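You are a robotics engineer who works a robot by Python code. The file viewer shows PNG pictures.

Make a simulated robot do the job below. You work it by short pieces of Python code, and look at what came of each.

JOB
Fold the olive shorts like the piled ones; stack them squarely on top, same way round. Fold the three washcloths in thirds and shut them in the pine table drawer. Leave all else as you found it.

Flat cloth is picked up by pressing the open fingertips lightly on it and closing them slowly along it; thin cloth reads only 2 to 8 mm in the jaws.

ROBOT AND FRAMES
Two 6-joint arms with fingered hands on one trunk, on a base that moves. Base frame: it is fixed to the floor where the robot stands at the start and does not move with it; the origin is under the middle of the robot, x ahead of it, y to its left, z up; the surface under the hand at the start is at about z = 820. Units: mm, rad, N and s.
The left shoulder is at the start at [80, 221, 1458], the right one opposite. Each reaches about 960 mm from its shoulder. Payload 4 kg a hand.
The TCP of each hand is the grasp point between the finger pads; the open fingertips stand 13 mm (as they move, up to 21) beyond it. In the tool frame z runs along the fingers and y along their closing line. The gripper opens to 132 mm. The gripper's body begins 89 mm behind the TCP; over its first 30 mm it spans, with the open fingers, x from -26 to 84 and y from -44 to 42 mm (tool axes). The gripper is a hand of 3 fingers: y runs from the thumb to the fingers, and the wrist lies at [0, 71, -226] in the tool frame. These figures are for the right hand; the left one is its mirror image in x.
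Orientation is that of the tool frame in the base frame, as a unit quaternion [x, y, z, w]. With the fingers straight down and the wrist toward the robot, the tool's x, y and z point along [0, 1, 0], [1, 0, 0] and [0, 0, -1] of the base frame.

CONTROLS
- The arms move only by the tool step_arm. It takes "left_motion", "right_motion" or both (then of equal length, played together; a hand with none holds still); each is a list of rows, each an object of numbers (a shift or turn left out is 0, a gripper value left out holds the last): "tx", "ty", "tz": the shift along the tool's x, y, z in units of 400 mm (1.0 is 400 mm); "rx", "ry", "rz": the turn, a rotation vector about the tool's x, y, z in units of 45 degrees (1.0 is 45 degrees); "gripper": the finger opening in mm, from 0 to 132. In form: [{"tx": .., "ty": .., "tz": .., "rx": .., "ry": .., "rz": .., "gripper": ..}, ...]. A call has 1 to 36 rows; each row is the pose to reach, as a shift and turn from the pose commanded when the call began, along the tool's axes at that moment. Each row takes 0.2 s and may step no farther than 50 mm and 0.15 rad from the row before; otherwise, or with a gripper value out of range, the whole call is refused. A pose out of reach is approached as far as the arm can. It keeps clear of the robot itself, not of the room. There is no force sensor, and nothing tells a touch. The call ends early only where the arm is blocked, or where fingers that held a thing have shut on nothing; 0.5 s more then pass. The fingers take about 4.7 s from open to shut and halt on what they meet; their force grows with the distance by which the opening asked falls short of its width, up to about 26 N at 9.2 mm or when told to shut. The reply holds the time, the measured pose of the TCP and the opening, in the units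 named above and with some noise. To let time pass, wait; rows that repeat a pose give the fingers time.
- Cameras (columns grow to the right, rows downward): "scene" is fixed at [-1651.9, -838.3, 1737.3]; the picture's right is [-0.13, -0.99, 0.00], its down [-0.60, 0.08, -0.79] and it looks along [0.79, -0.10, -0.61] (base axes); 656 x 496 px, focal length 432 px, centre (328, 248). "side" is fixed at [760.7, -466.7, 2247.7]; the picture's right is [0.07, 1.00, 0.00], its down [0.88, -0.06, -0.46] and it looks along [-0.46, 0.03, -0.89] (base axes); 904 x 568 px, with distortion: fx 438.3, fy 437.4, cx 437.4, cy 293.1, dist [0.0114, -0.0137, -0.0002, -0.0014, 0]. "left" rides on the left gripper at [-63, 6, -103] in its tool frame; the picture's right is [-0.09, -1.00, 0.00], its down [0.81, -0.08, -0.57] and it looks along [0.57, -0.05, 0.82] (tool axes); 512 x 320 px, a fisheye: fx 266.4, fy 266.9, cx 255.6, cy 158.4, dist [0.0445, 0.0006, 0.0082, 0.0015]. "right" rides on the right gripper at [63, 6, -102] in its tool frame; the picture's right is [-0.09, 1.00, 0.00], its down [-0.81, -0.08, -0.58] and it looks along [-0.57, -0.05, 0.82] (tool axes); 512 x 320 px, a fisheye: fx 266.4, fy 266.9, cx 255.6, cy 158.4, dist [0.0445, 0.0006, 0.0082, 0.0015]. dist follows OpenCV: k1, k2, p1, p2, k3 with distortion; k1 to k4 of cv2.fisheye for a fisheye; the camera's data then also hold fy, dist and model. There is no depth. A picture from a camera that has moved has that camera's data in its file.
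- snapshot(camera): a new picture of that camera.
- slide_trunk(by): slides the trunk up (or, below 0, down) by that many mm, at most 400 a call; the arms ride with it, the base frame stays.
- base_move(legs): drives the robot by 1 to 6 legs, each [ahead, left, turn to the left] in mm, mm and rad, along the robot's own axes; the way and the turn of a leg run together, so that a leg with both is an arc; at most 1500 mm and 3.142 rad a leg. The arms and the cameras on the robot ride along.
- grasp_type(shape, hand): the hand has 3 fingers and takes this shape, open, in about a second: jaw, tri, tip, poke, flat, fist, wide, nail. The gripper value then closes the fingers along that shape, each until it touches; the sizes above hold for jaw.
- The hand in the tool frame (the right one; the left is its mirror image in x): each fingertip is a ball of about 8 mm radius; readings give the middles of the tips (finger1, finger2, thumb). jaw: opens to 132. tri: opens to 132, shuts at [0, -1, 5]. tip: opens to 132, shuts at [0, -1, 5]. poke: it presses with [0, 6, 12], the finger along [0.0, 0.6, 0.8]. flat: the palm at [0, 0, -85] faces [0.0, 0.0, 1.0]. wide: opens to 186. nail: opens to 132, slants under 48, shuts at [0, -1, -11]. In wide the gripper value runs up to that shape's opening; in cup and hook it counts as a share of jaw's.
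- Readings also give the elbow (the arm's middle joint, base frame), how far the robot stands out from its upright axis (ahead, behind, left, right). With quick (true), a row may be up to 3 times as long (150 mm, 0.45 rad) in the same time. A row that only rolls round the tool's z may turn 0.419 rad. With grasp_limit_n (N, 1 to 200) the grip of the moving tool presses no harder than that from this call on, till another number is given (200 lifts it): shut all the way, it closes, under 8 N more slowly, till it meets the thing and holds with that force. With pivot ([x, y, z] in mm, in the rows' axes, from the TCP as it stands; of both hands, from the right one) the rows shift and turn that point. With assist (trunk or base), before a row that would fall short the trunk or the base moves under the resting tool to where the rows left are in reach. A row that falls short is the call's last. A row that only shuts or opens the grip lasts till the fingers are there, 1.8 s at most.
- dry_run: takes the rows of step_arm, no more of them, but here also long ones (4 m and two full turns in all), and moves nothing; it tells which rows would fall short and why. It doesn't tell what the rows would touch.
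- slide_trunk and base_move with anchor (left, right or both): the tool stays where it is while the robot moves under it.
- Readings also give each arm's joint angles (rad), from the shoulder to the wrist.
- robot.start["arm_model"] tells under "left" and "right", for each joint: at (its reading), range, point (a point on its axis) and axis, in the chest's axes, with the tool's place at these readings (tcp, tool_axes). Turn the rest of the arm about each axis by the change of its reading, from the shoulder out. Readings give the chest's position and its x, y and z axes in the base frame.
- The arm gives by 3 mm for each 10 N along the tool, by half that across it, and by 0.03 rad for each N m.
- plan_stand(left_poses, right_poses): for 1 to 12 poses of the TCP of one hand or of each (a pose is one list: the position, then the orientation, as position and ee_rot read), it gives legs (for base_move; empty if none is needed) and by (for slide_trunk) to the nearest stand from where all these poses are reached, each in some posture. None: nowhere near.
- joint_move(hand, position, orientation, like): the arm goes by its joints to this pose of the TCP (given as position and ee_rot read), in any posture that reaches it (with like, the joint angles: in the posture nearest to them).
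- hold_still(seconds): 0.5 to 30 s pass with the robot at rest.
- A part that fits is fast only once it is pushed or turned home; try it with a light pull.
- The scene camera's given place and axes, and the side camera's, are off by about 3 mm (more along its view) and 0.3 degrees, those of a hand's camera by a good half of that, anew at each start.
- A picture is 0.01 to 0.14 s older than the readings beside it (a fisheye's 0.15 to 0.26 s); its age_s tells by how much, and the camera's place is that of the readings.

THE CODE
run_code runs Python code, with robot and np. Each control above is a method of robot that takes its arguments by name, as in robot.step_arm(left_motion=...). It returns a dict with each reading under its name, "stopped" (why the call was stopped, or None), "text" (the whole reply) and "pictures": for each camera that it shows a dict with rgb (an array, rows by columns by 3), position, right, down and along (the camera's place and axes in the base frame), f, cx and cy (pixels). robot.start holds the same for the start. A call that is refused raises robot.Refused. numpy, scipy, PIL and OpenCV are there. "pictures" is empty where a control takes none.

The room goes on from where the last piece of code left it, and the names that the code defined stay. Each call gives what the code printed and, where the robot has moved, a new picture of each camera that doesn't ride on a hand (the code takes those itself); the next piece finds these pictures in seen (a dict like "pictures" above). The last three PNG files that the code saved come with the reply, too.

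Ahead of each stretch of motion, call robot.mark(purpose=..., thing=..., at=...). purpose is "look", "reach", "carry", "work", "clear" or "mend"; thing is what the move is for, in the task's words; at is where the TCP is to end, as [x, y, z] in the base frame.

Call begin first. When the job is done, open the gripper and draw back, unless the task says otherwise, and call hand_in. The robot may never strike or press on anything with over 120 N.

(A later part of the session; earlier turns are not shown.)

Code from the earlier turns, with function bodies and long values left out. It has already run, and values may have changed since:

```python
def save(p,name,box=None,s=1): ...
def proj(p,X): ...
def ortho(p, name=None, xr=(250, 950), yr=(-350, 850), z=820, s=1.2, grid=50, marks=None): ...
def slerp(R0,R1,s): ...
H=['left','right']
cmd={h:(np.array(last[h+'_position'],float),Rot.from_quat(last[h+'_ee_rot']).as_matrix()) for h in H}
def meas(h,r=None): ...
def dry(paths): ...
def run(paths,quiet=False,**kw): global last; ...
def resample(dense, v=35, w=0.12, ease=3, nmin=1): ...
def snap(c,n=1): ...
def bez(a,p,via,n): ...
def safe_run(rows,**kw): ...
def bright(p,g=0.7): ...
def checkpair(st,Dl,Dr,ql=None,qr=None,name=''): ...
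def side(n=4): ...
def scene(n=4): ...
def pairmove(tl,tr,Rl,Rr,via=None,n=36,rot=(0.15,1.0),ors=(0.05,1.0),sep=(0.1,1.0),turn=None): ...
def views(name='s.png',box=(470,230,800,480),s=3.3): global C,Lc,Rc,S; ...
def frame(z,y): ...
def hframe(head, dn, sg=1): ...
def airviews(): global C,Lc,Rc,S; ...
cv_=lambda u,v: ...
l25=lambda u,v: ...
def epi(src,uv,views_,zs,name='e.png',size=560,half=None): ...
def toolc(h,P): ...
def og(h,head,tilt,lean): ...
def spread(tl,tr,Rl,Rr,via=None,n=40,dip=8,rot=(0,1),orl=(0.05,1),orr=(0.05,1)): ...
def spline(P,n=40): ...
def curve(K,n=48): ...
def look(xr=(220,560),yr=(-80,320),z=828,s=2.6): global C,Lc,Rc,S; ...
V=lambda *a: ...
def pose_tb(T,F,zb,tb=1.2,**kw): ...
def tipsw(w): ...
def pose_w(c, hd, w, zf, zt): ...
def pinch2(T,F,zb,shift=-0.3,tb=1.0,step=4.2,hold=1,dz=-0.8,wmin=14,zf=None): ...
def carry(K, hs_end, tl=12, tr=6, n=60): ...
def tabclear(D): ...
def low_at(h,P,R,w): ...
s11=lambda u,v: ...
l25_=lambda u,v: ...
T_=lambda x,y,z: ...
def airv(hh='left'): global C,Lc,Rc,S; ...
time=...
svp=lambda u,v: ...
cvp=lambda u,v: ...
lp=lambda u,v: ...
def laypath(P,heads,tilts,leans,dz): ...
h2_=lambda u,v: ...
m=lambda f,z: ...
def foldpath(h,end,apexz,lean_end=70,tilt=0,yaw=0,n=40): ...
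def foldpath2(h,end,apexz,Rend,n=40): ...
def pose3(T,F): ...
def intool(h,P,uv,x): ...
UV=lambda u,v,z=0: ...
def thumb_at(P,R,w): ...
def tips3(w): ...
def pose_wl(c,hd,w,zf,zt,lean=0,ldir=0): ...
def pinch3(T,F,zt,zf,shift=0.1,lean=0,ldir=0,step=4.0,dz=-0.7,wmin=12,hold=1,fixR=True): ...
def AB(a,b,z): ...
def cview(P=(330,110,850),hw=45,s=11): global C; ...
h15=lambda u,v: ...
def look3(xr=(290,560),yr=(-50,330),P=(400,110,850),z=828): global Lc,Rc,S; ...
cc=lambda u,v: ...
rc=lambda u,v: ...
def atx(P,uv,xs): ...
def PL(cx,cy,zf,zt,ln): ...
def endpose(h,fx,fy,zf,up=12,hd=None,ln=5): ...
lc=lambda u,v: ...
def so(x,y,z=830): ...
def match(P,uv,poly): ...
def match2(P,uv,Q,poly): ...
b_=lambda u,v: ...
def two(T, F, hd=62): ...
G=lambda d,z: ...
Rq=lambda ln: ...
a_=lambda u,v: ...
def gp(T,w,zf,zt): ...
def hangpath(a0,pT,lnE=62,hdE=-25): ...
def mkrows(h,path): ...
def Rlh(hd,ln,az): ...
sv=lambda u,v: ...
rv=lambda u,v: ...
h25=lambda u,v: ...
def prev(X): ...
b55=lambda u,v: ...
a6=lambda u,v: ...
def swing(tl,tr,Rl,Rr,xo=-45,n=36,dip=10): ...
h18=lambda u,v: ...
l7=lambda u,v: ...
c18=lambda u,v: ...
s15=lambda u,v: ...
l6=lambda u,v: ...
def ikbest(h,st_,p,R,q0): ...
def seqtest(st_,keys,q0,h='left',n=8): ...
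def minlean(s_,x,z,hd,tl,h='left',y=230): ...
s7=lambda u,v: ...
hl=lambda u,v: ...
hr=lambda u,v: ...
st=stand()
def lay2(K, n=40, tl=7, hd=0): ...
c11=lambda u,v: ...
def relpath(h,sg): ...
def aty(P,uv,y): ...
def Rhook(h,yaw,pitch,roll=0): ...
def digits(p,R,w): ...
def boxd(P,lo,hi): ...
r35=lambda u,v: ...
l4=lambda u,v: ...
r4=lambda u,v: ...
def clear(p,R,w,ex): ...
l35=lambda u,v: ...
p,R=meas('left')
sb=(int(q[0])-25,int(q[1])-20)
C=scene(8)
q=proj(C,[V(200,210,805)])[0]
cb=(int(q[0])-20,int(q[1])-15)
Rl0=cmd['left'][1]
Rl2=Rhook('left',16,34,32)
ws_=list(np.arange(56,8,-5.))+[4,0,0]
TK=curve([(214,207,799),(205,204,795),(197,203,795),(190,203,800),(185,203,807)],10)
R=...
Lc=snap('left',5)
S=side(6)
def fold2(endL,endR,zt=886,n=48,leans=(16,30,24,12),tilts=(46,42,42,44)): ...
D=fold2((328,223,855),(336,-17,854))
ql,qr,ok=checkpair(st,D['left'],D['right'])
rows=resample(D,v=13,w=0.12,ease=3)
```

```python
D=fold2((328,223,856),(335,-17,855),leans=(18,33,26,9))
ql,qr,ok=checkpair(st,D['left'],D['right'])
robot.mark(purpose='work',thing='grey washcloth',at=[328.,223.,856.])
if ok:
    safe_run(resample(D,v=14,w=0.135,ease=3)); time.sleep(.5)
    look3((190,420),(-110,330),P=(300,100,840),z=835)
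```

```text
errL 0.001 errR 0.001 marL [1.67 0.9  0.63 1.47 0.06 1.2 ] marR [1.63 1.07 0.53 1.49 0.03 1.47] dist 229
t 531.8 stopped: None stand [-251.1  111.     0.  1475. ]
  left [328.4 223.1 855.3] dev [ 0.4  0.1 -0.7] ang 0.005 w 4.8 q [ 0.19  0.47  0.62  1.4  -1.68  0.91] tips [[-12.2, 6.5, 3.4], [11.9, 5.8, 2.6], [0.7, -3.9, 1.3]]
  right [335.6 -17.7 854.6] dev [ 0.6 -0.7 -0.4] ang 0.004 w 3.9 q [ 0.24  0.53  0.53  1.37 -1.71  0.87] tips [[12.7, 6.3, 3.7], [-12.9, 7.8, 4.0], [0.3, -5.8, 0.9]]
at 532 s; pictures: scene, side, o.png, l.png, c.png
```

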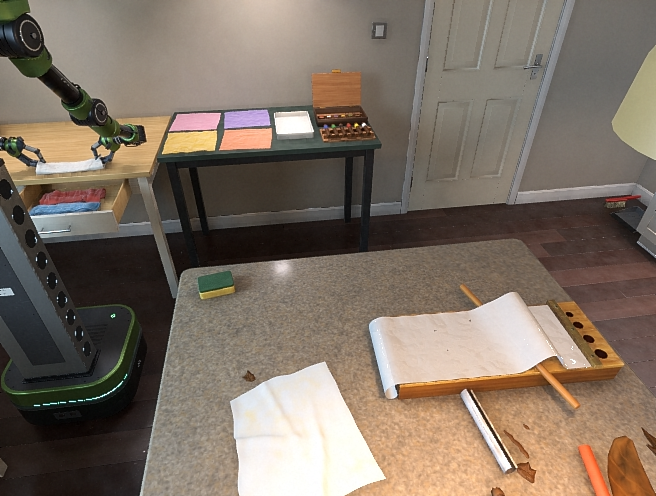

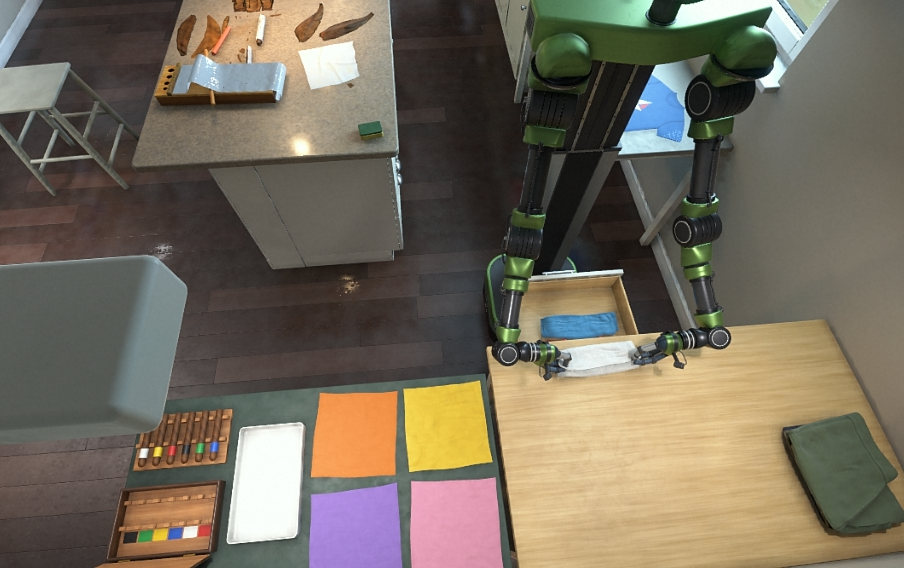

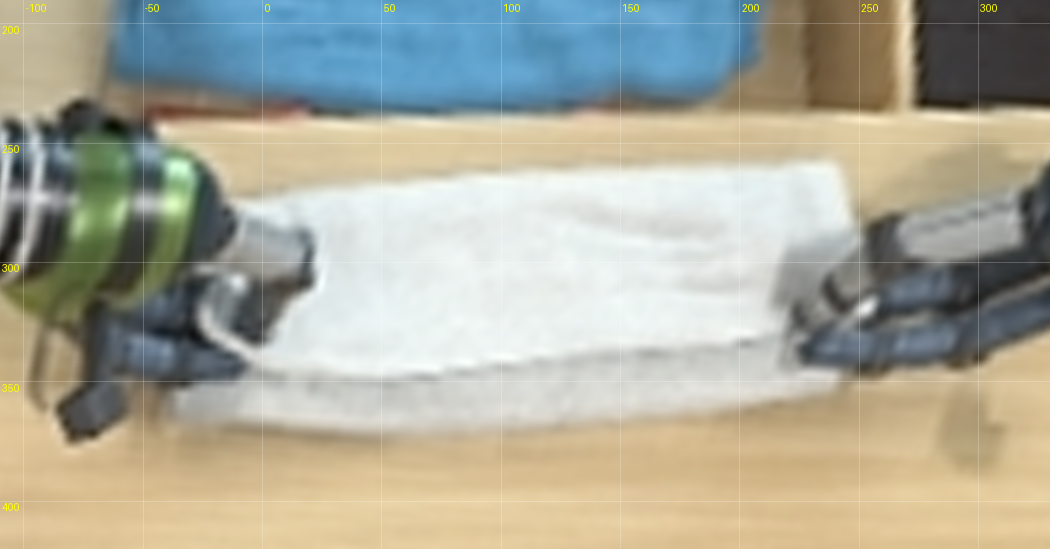

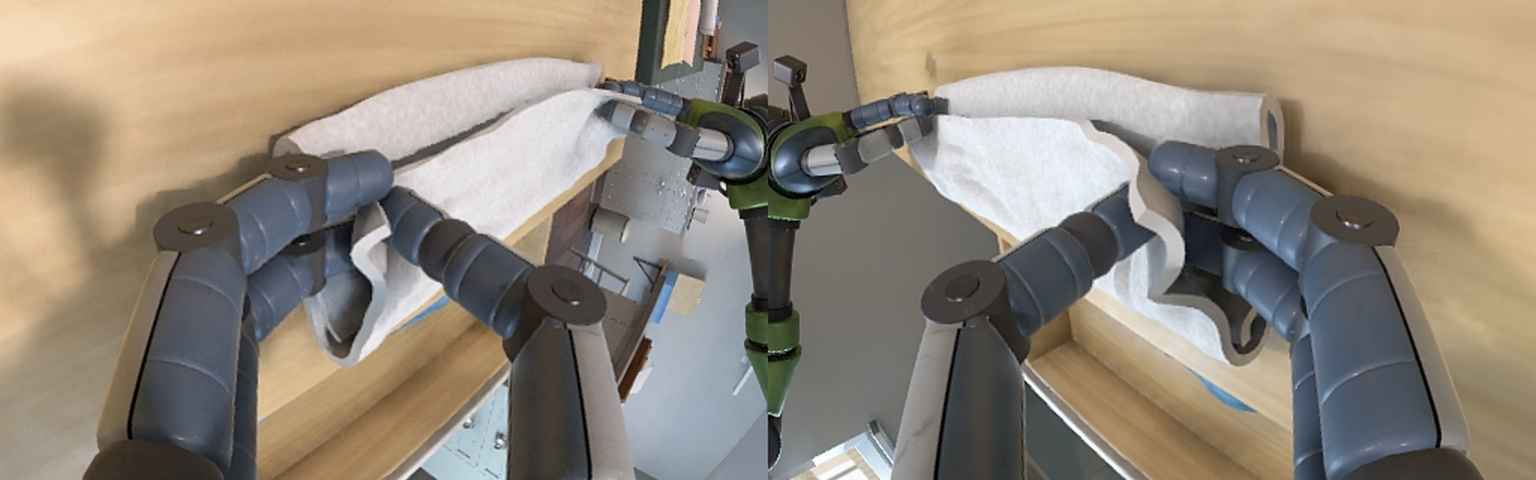

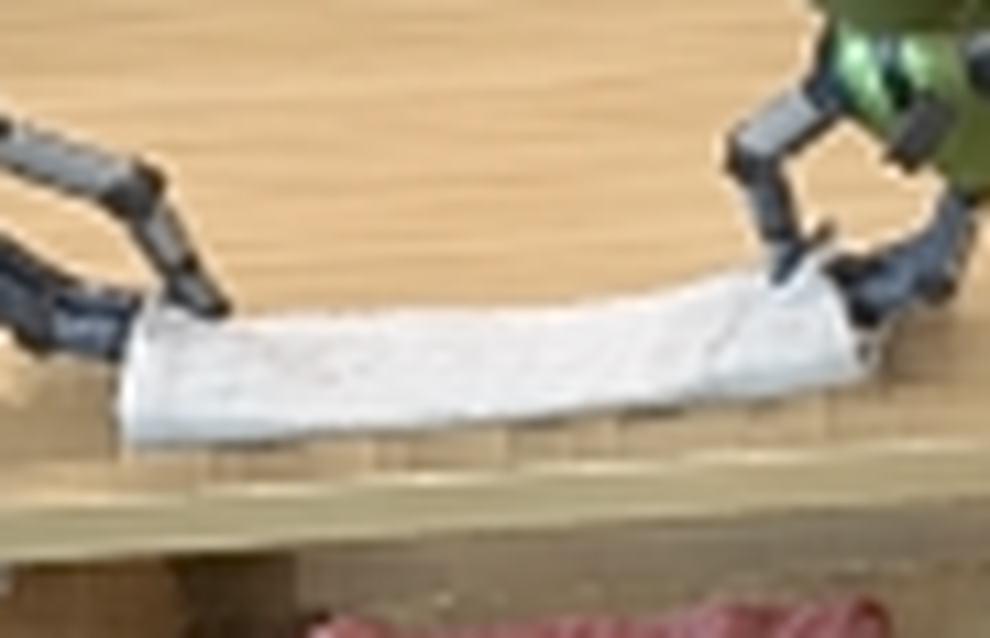

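```python
Lc=snap('left',6); Rc=snap('right',6)
save(bright(Lc,.85),'l.png',(160,60,340,260),5); save(bright(Rc,.85),'r.png',(190,40,370,260),5)
```

```text
at 532 s; pictures: l.png, r.png
```

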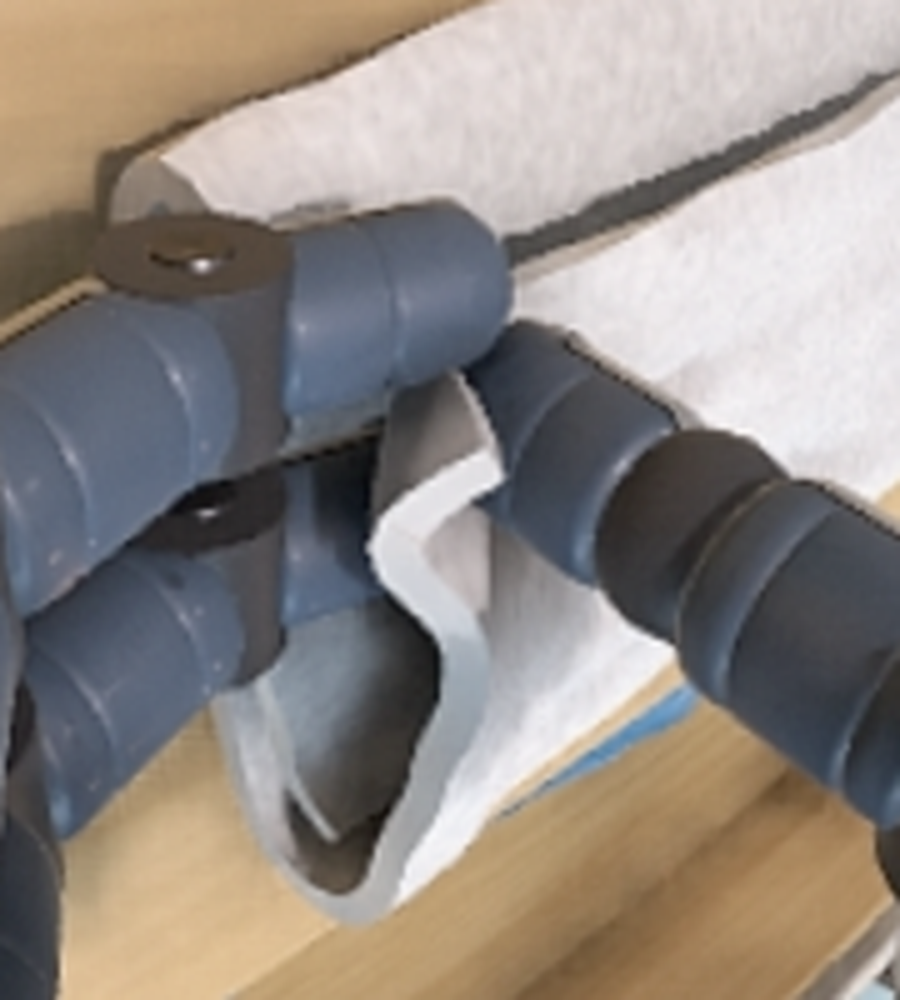

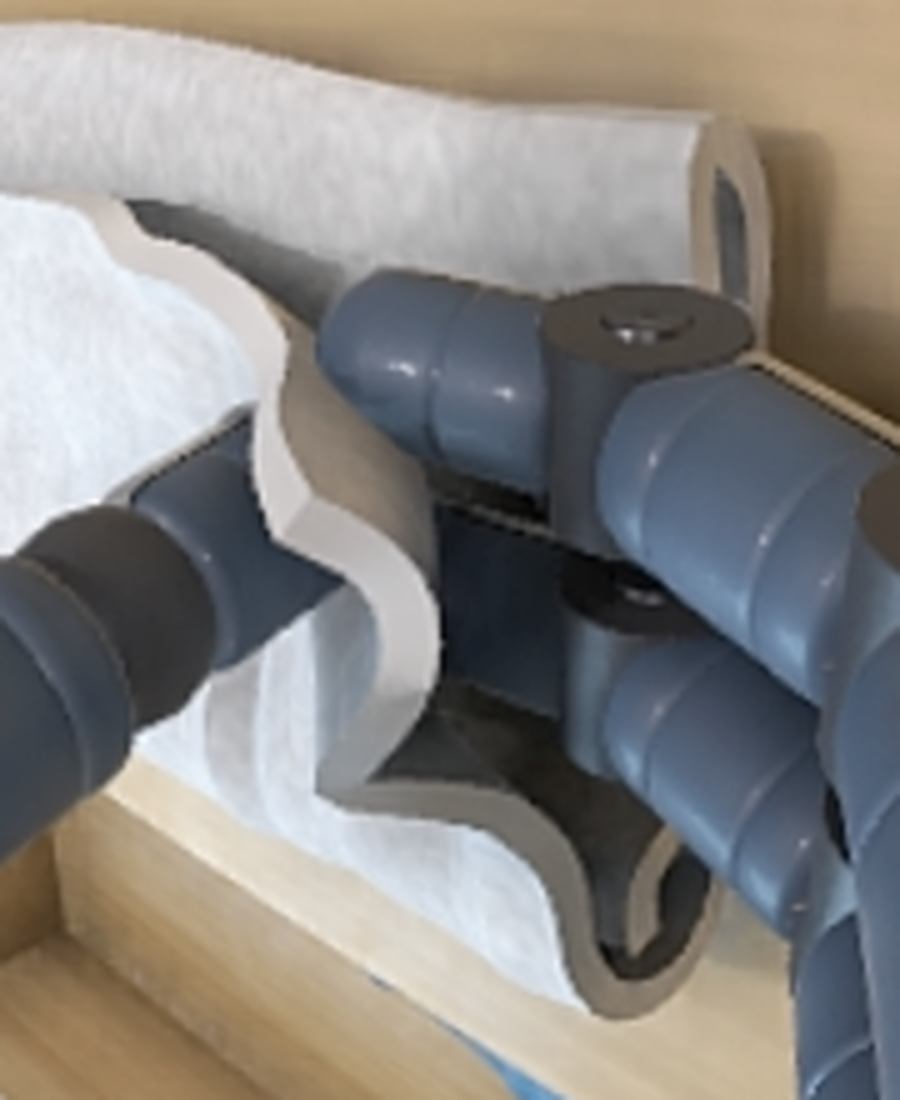

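```python
rows={}
for h,sg,dx in (('left',1,10),('right',-1,4)):
    p,R=cmd[h]; y=R[:,1]; p1=p+V(dx,sg*1,-1)
    r=[(p+(p1-p)*.4,R,None),(p+(p1-p)*.85,R,None),(p1,R,None),(p1-y*2.5,R,10.),(p1-y*5.5,R,16.),(p1-y*8,R,22.),(p1-y*10+V(0,sg*3,0),R,27.)]
    p2=p1-y*11
    for d,w_ in ((10,28),(20,28),(30,28),(38,28),(42,28)): r.append((p2+V(min(d,20)*.1,sg*d,d*.03),R,float(w_)))
    rows[h]=r
ql,qr,ok=checkpair(st,rows['left'],rows['right']); print(ql,qr)
if ok:
    safe_run({h:rows[h][:3] for h in H},quiet=True)
    robot.mark(purpose='clear',thing='grey washcloth',at=list(map(float,rows['left'][-1][0])))
    safe_run({h:rows[h][3:] for h in H}); time.sleep(.5)
    look3((190,420),(-110,330),P=(300,100,840),z=835)
```

```text
errL 0.001 errR 0.001 marL [1.6  1.63 0.52 1.46 0.26 2.06] marR [1.57 1.6  0.46 1.48 0.25 2.08] dist 230
[ 0.27  0.53  0.55  1.36 -1.74  0.9 ] [ 0.3   0.56  0.49  1.34 -1.76  0.86]
t 536.7 stopped: None stand [-251.1  111.     0.  1475. ]
  left [338.7 258.2 863.1] dev [-0.1   0.11 -0.71] ang 0.005 w 26.9 q [ 0.26  0.55  0.51  1.36 -1.73  0.87] tips [[-11.9, 21.3, 6.0], [12.1, 21.4, 5.4], [0.0, -23.4, 4.1]]
  right [340.5 -52.5 862. ] dev [ 0.7  -0.41 -0.81] ang 0.004 w 26.3 q [ 0.3   0.59  0.44  1.33 -1.75  0.83] tips [[11.8, 22.2, 6.0], [-12.0, 22.0, 5.0], [-0.4, -22.1, 4.0]]
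at 537 s; pictures: scene, side, o.png, l.png, c.png
```

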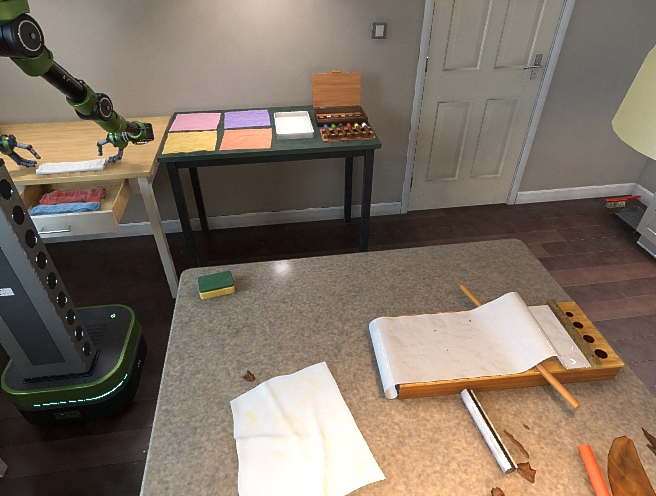

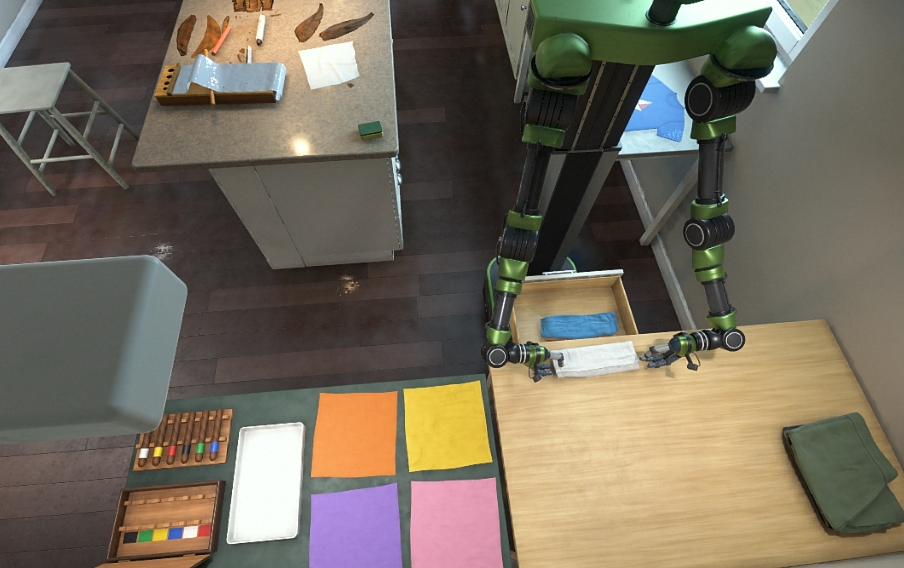

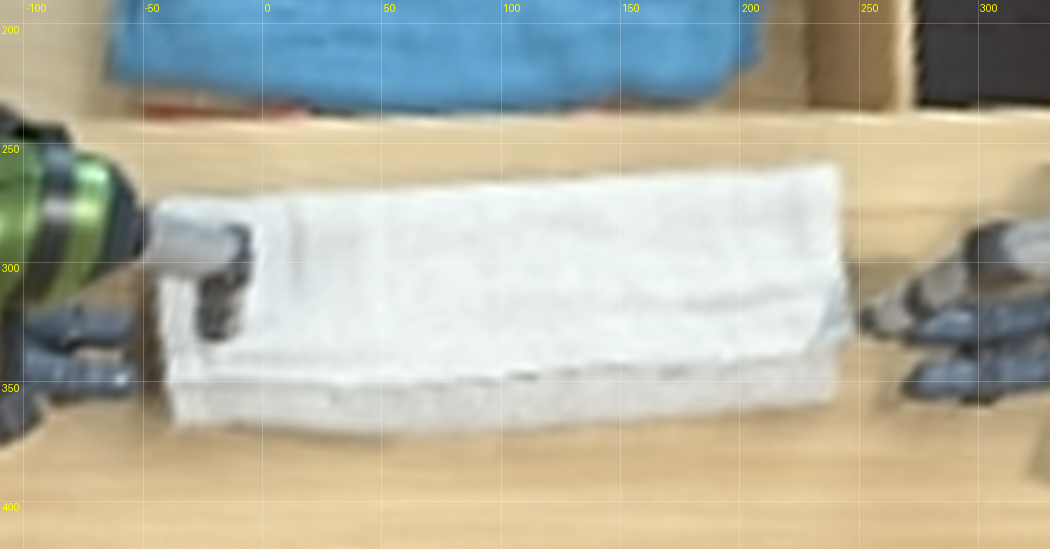

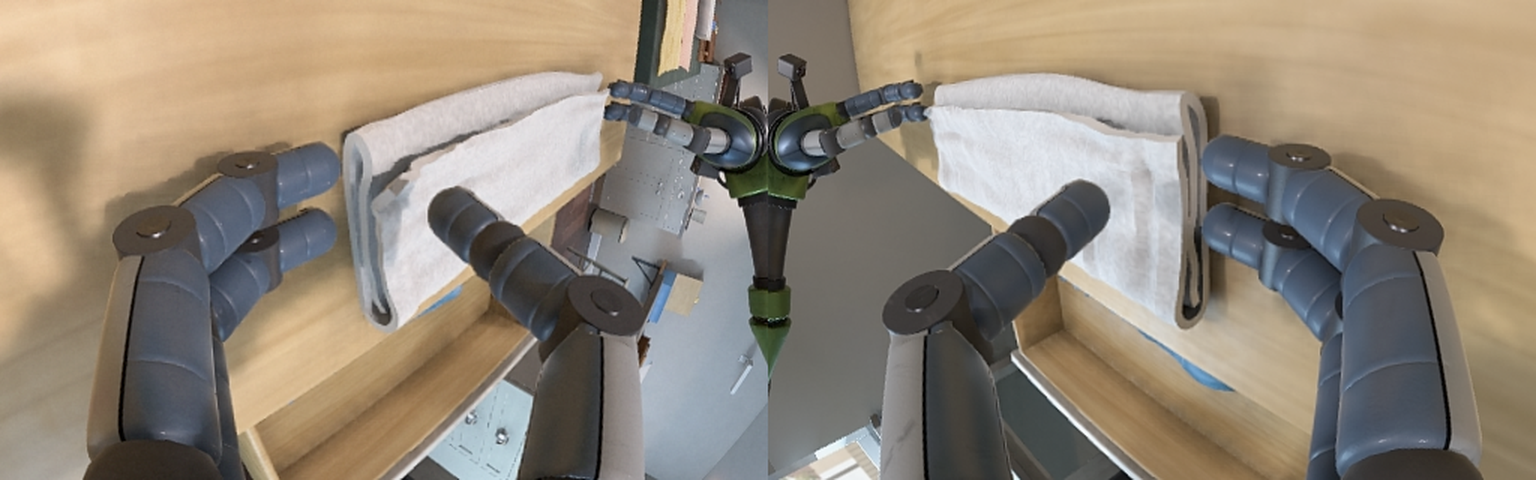

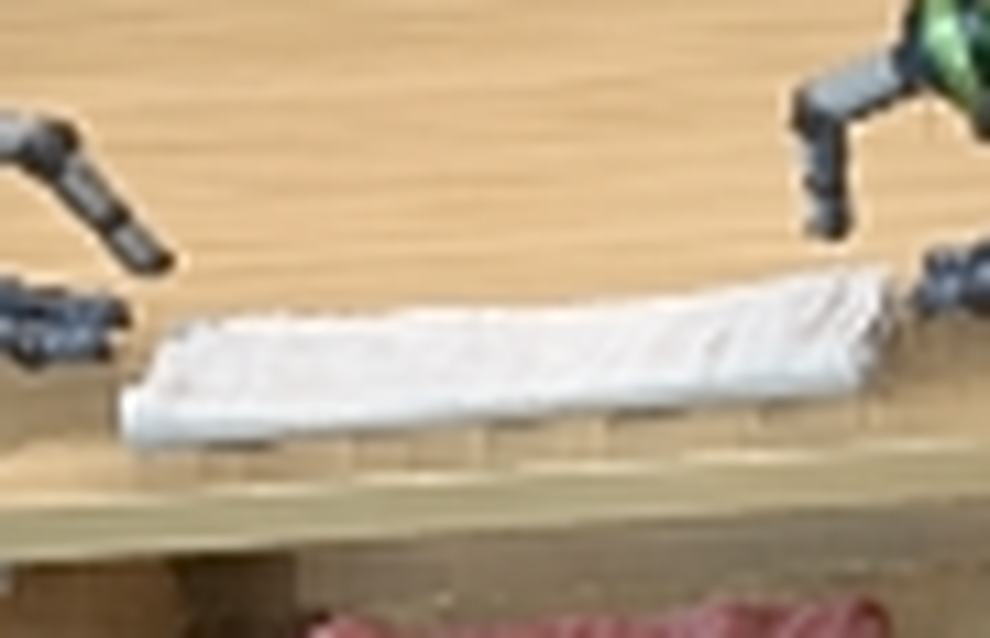

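```python
S=side(8); ortho(bright(S,.85),'o.png',(-80,220),(-170,340),z=705,s=2.1)
Lc=snap('left',6); Rc=snap('right',6)
save(bright(Lc,.85),'l.png',(200,60,320,240),6); save(bright(Rc,.85),'r.png',(220,40,340,240),5)
```

```text
at 537 s; pictures: o.png, l.png, r.png
```

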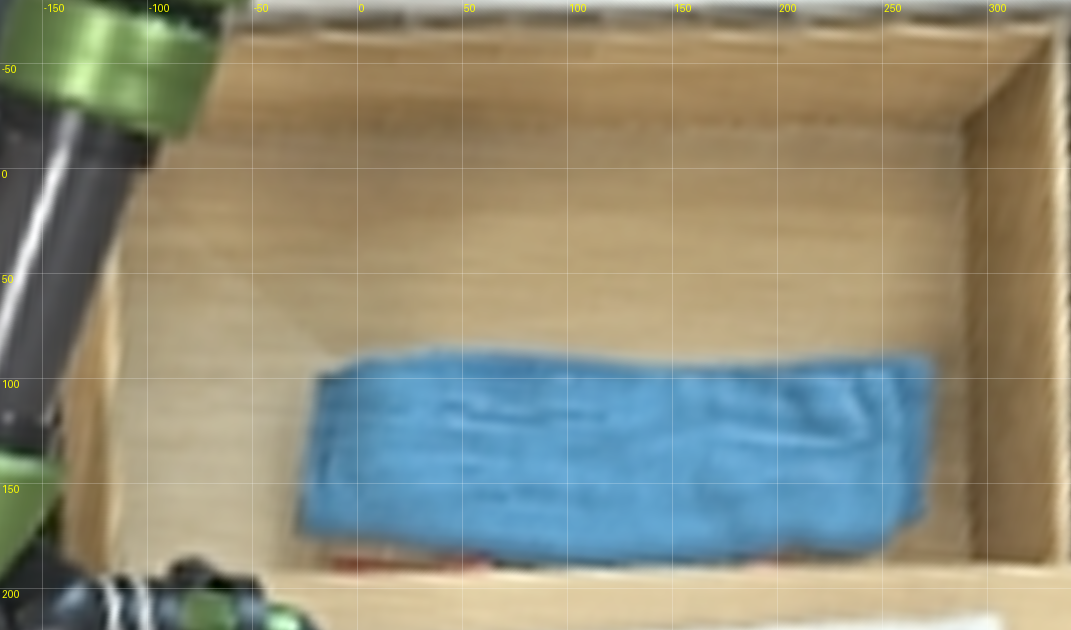

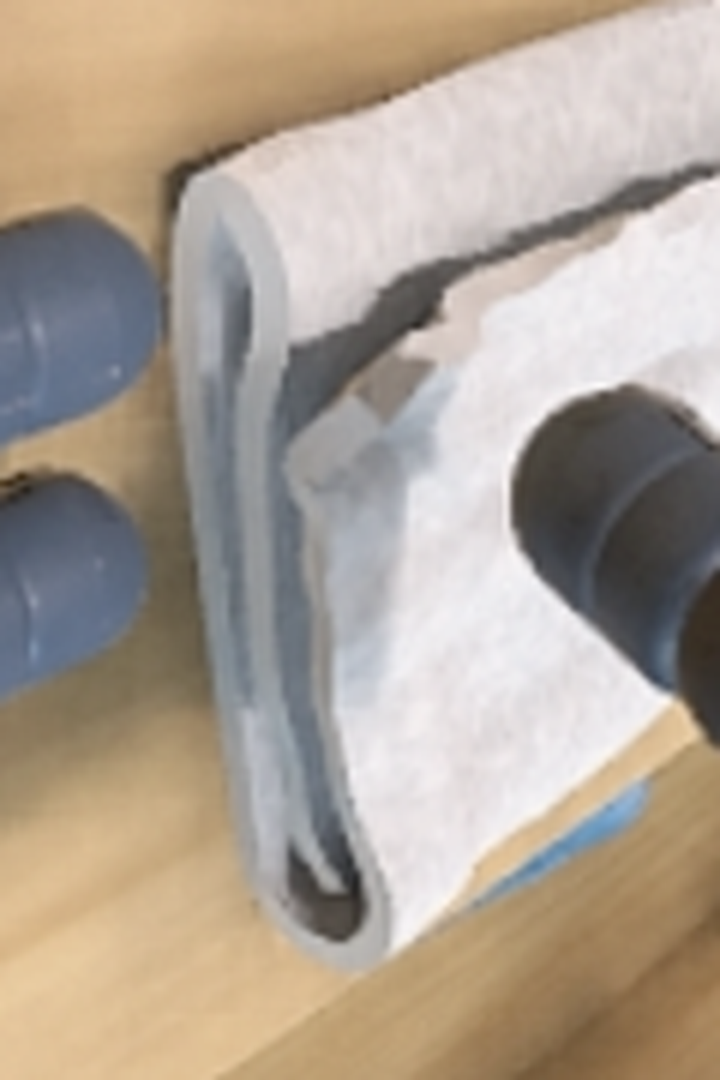

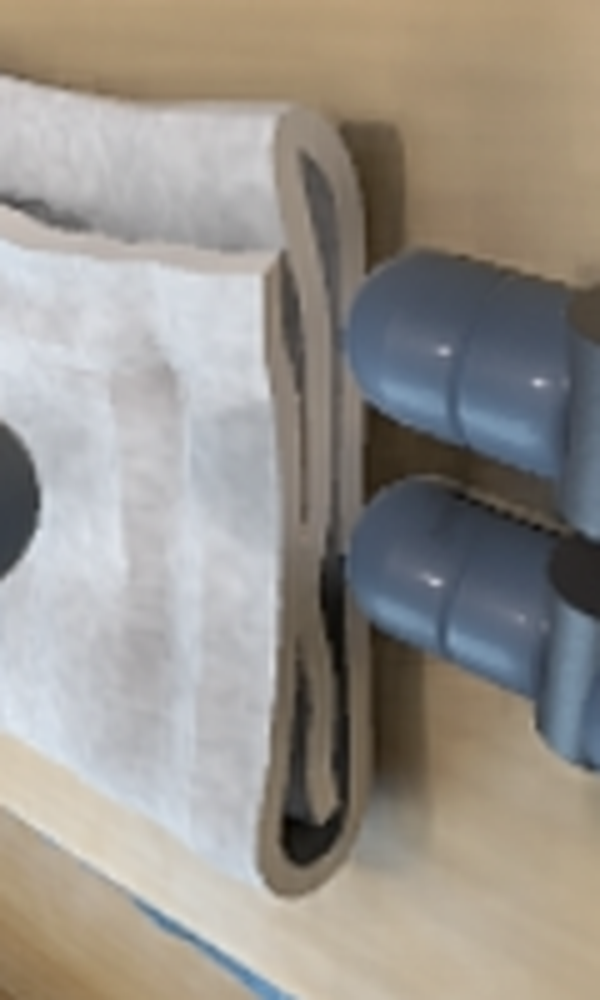

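```python
PP={'left':pinch2((311.5,155),(308,231),829.2,shift=-0.36,tb=0,zf=828.0,dz=-0.5),'right':pinch2((317,43),(320,-33),829.2,shift=-0.36,tb=0,zf=828.0,dz=-0.5)}
D={}
for h,sg in (('left',1),('right',-1)):
    p1,R1,w1=PP[h][0]; print(h,p1,w1,PP[h][1][-1][0])
    a=cmd[h]; n=36; inw=12 if h=='left' else 4
    pre=p1+V(0,-sg*inw,10)
    pts=list(bez(a[0],pre,[a[0]+V(-6,-sg*8,42),pre+V(0,-sg*2,50)],n))
    D[h]=[(pts[i],slerp(a[1],R1,min(1,i/n*1.2)),w1) for i in range(n+1)]
    print([ (D[h][i][0]+D[h][i][1]@tipsw(min(60,27+i*1.6))[0]).round().tolist() for i in range(0,n+1,4)])
A=resample(D,v=16,w=0.1,ease=3); print(len(A['left']))
for h,sg in (('left',1),('right',-1)):
    p1,R1,w1=PP[h][0]; inw=12 if h=='left' else 4
    A[h]+=[(p1+V(0,-sg*inw*.5,5.5),R1,w1),(p1+V(0,-sg*inw*.1,3),R1,w1)]
ql,qr,ok=checkpair(st,A['left']+PP['left'][1],A['right']+PP['right'][1])
```

```text
left [309.74 193.24 841.25] 59.58054941967757 [310.5  176.78 838.3 ]
[[342.0, 271.0, 846.0], [339.0, 270.0, 857.0], [335.0, 266.0, 866.0], [330.0, 260.0, 872.0], [325.0, 252.0, 875.0], [320.0, 245.0, 876.0], [315.0, 235.0, 875.0], [311.0, 227.0, 871.0], [309.0, 221.0, 861.0], [308.0, 219.0, 846.0]]
right [318.51   4.76 841.25] 59.55918747922567 [317.86  21.21 838.3 ]
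[[343.0, -65.0, 845.0], [340.0, -64.0, 856.0], [337.0, -62.0, 865.0], [334.0, -58.0, 871.0], [331.0, -53.0, 875.0], [328.0, -48.0, 876.0], [325.0, -41.0, 875.0], [322.0, -35.0, 871.0], [321.0, -31.0, 861.0], [320.0, -29.0, 846.0]]
12
 errL 0.001 errR 0.001 marL [1.61 1.41 0.64 1.51 0.27 1.26] marR [1.57 1.44 0.59 1.53 0.25 1.38] dist 148
at 537 s; pictures: none, as the robot has not moved
```

```python
robot.mark(purpose='reach',thing='grey washcloth',at=[310.,177.,838.])
safe_run({h:A[h]+[PP[h][0]]*2+PP[h][1] for h in H}); time.sleep(.5)
look3((190,420),(-110,330),P=(300,100,840),z=835)
```

```text
t 543.4 stopped: None stand [-251.1  111.     0.  1475. ]
  left [309.7 176.9 840.7] dev [-0.8   0.12  2.4 ] ang 0.003 w 16.0 q [-0.2   0.31  1.2   0.66 -1.37  1.72] tips [[-12.3, 11.7, 2.8], [12.3, 9.8, 3.3], [-0.2, -7.7, -0.5]]
  right [317.4  20.6 841.3] dev [-0.46 -0.61  3.  ] ang 0.004 w 15.4 q [-0.13  0.33  1.17  0.67 -1.46  1.6 ] tips [[11.8, 10.8, 3.3], [-11.2, 10.9, 3.2], [0.4, -8.3, 0.5]]
at 543 s; pictures: scene, side, o.png, l.png, c.png
```

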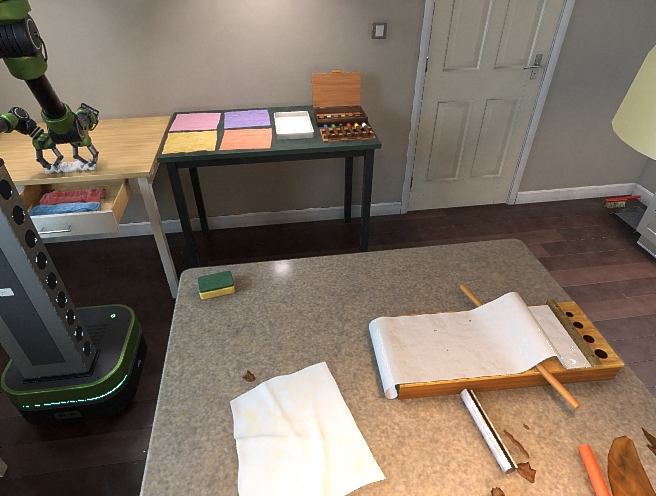

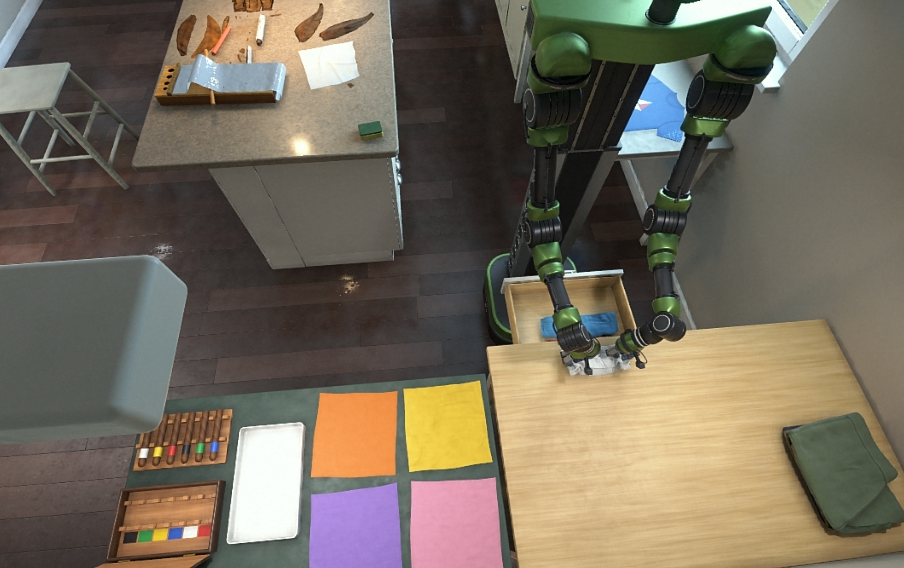

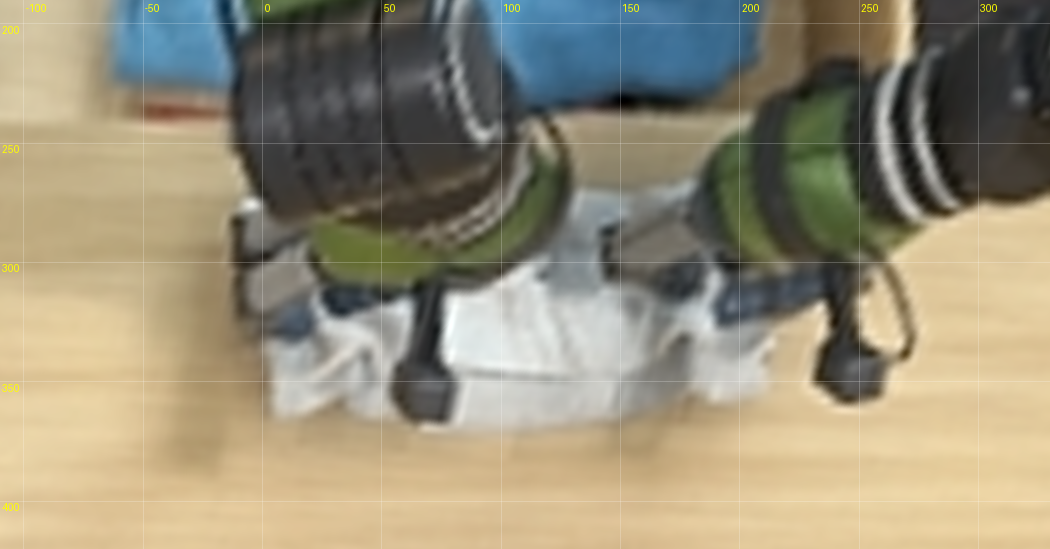

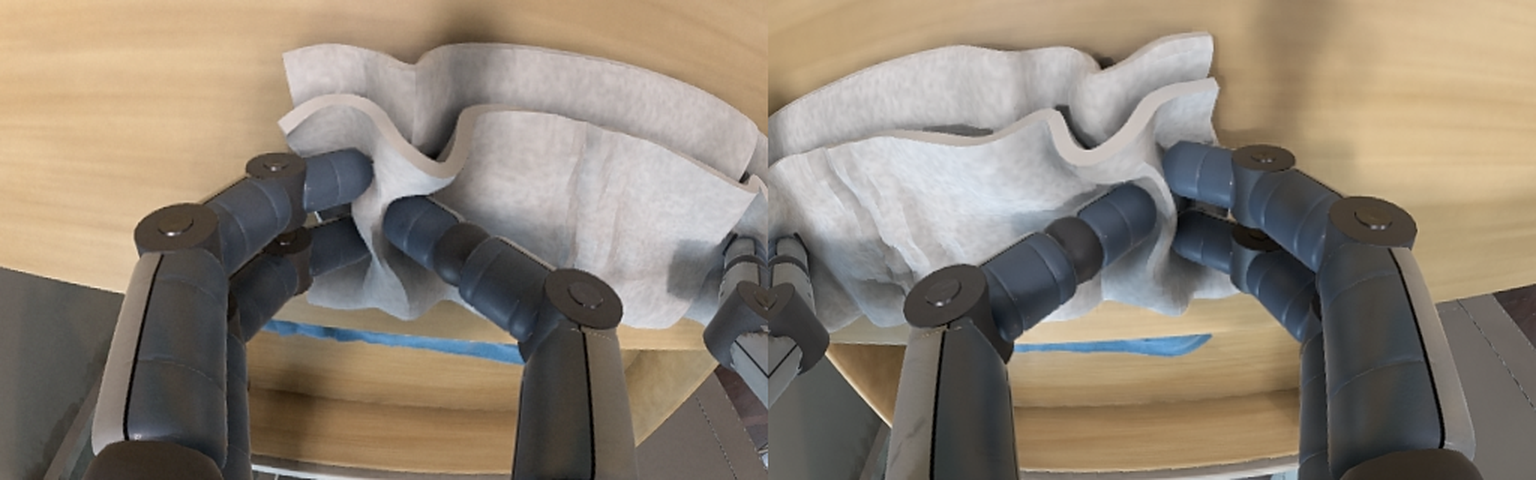

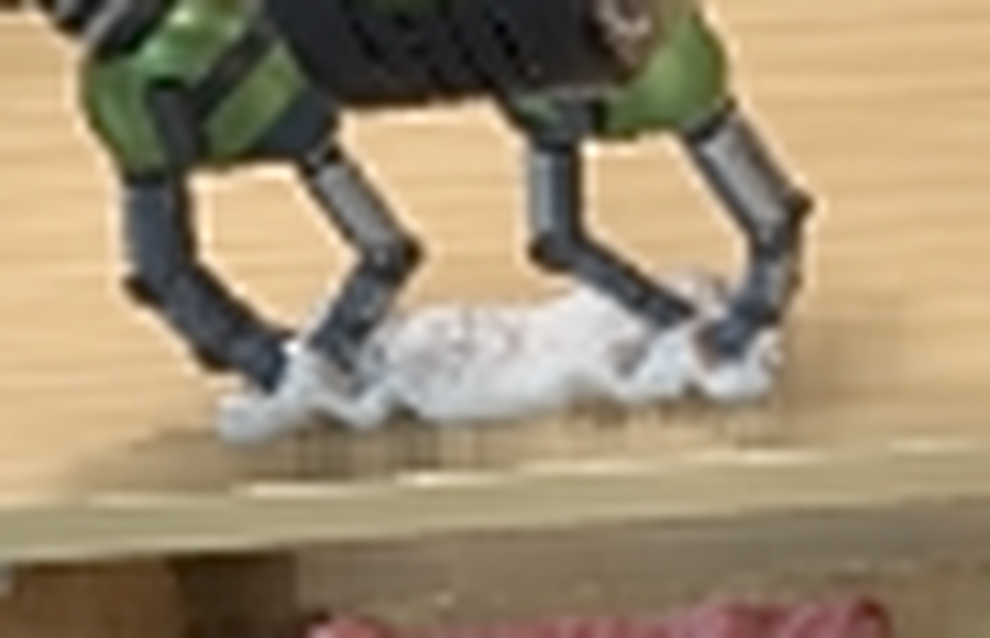

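```python
K=[(306,100,872,0,.1),(255,104,892,2,.35),(165,110,890,5,.7),(75,113,850,7,1),(42,113,785,7,1),(37,113,724,6,1)]
Dc=carry(K,79,tl=6,tr=0)
print(tabclear(Dc)); ql,qr,ok=checkpair(st,Dc['left'],Dc['right']); print(ql,qr)
Ac=resample(Dc,v=22,w=0.08,ease=3); print(len(Ac['left']),[int(p[2]) for p,R,g in Ac['left']]); print(dry(Ac)[:400])
```

```text
(np.float64(62.6), np.float64(23.6))
 errL 0.001 errR 0.001 marL [1.61 0.68 0.6  1.96 0.48 1.2 ] marR [1.48 0.69 0.58 2.1  0.43 1.21] dist 148
[-0.25 -0.4   1.55  0.91 -1.04  1.34] [-0.38 -0.39  1.58  0.77 -0.96  1.54]
22 [845, 859, 876, 885, 890, 893, 894, 894, 892, 888, 883, 876, 867, 856, 843, 826, 806, 786, 765, 744, 730, 724]
every row is in reach
left fingertips at the last pose, as now bent (base frame): [[48.0, 203.0, 720.0], [24.0, 201.0, 718.0], [36.0, 184.0, 724.0]]
right fingertips at the last pose, as now bent (base frame): [[51.0, 22.0, 722.0], [27.0, 22.0, 718.0], [38.0, 41.0, 724.0]]
at 543 s; pictures: scene, side
```

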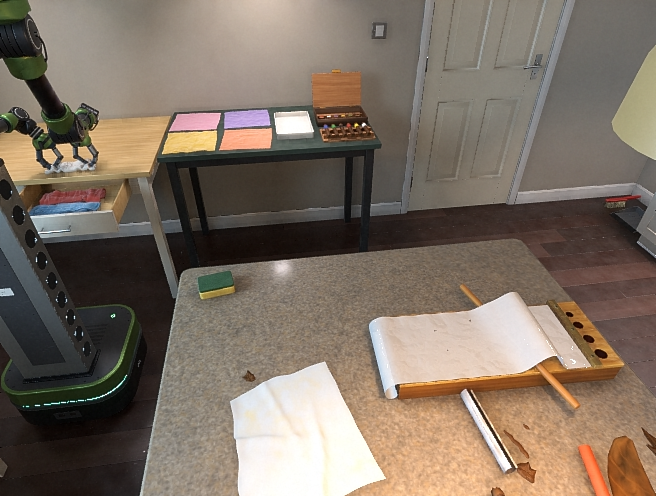

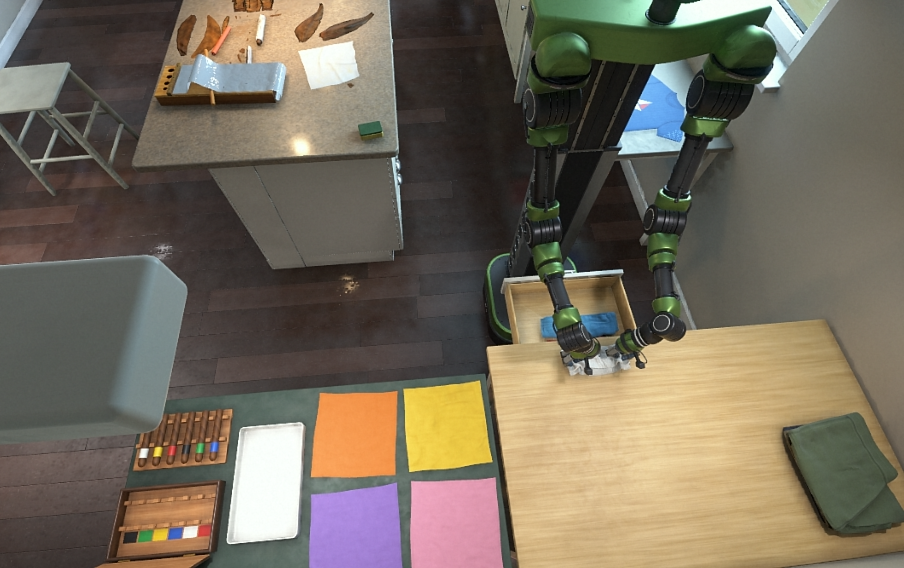

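```python
robot.mark(purpose='carry',thing='grey washcloth',at=[36.,192.,724.])
run({h:Ac[h][:3] for h in H}); time.sleep(.3)
look3((190,420),(-110,330),P=(300,100,860),z=860)
```

```text
t 545.4 stopped: None stand [-251.1  111.     0.  1475. ]
  left [297.5 178.3 876.7] dev [-0.53 -0.17  0.63] ang 0.005 w 13.7 q [-0.19  0.25  1.39  0.66 -1.47  1.78] tips [[-12.4, 11.9, 4.7], [11.9, 9.1, 3.6], [-0.2, -7.7, -0.5]]
  right [304.7  22.1 876.2] dev [-0.06 -0.2   0.13] ang 0.002 w 14.6 q [-0.13  0.27  1.36  0.66 -1.55  1.68] tips [[11.7, 8.8, 3.1], [-11.2, 10.9, 3.2], [0.4, -8.3, 0.5]]
at 545 s; pictures: scene, side, o.png, l.png, c.png
```

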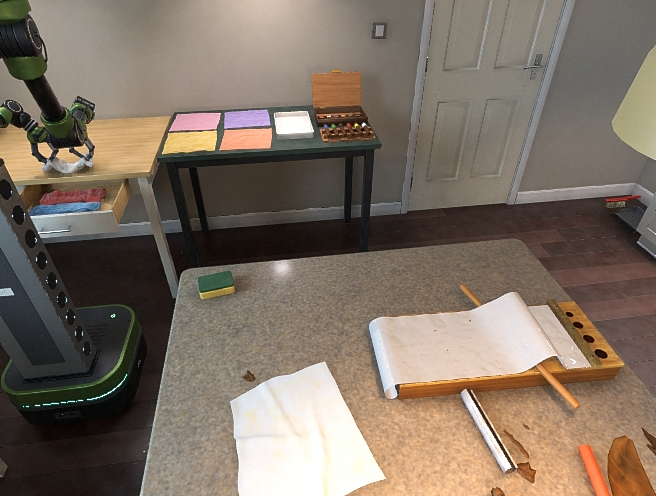

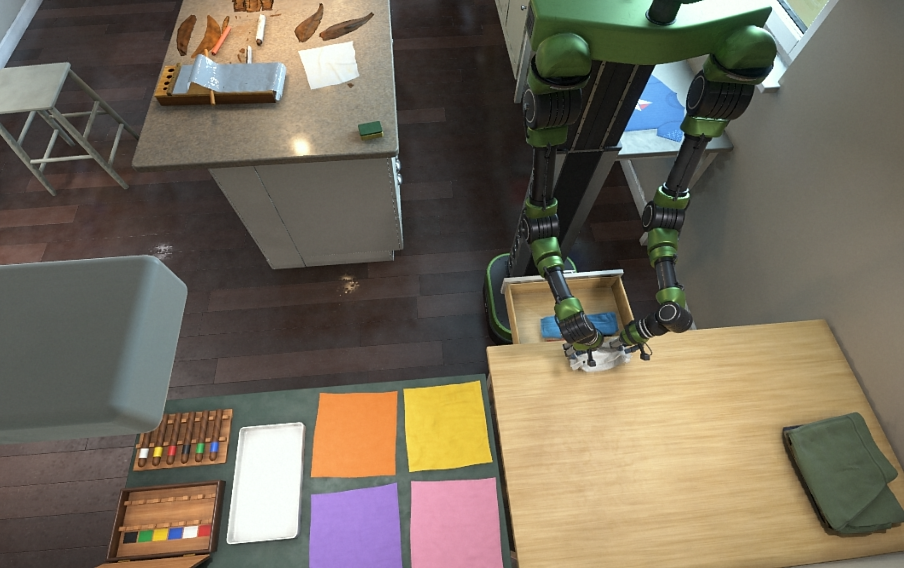

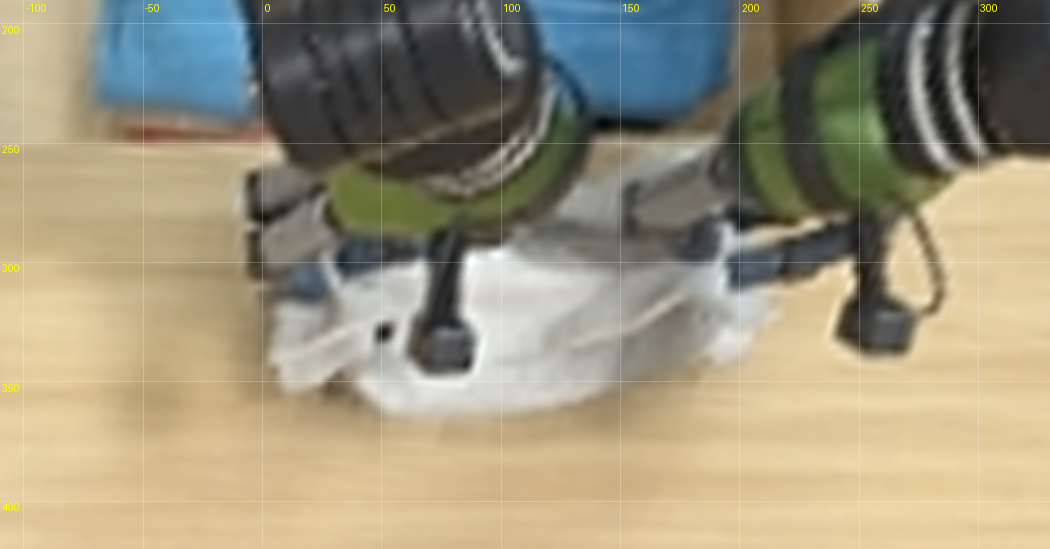

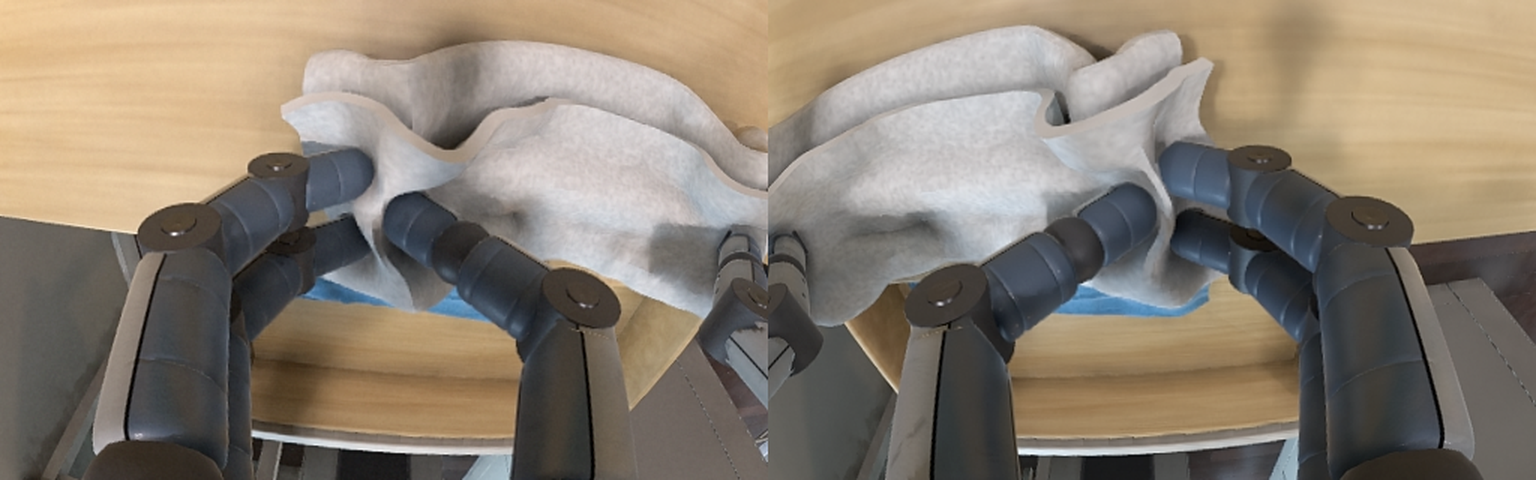

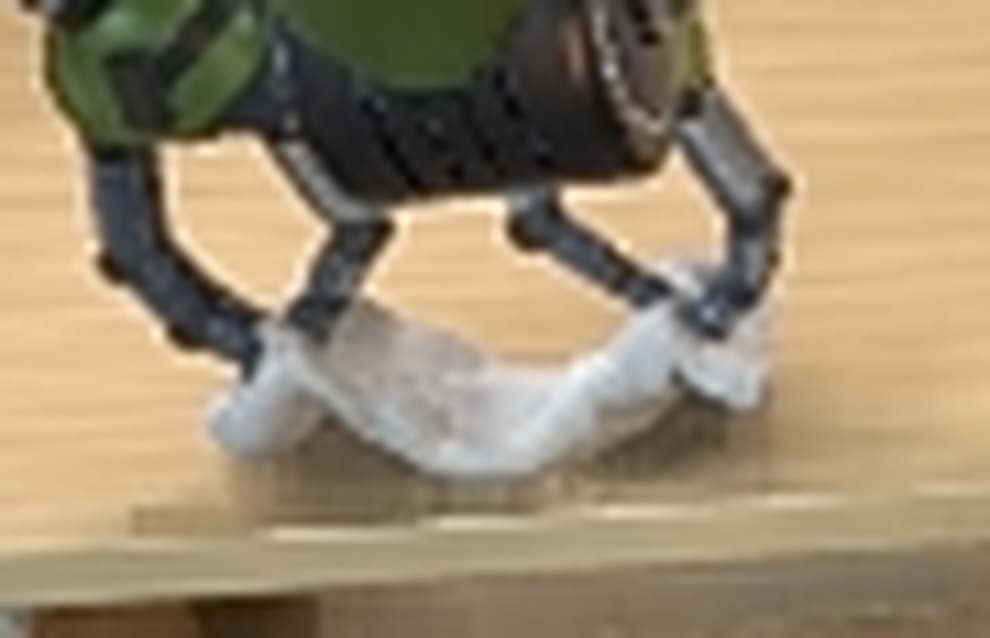

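```python
Lc=snap('left',6); Rc=snap('right',6); C=scene(12)
save(bright(Lc,.9),'l.png',(160,10,420,230),4.5); save(bright(Rc,.9),'r.png',(90,0,350,230),4.5)
q=proj(C,[V(300,100,850)])[0]; save(bright(C,.9),'c.png',(int(q[0])-35,int(q[1])-18,int(q[0])+35,int(q[1])+18),18)
print(meas('left')[0],robot.snapshot(camera='left').get('left_width'))
```

```text
[297.5 178.3 876.7] None
at 545 s; pictures: l.png, r.png, c.png
```

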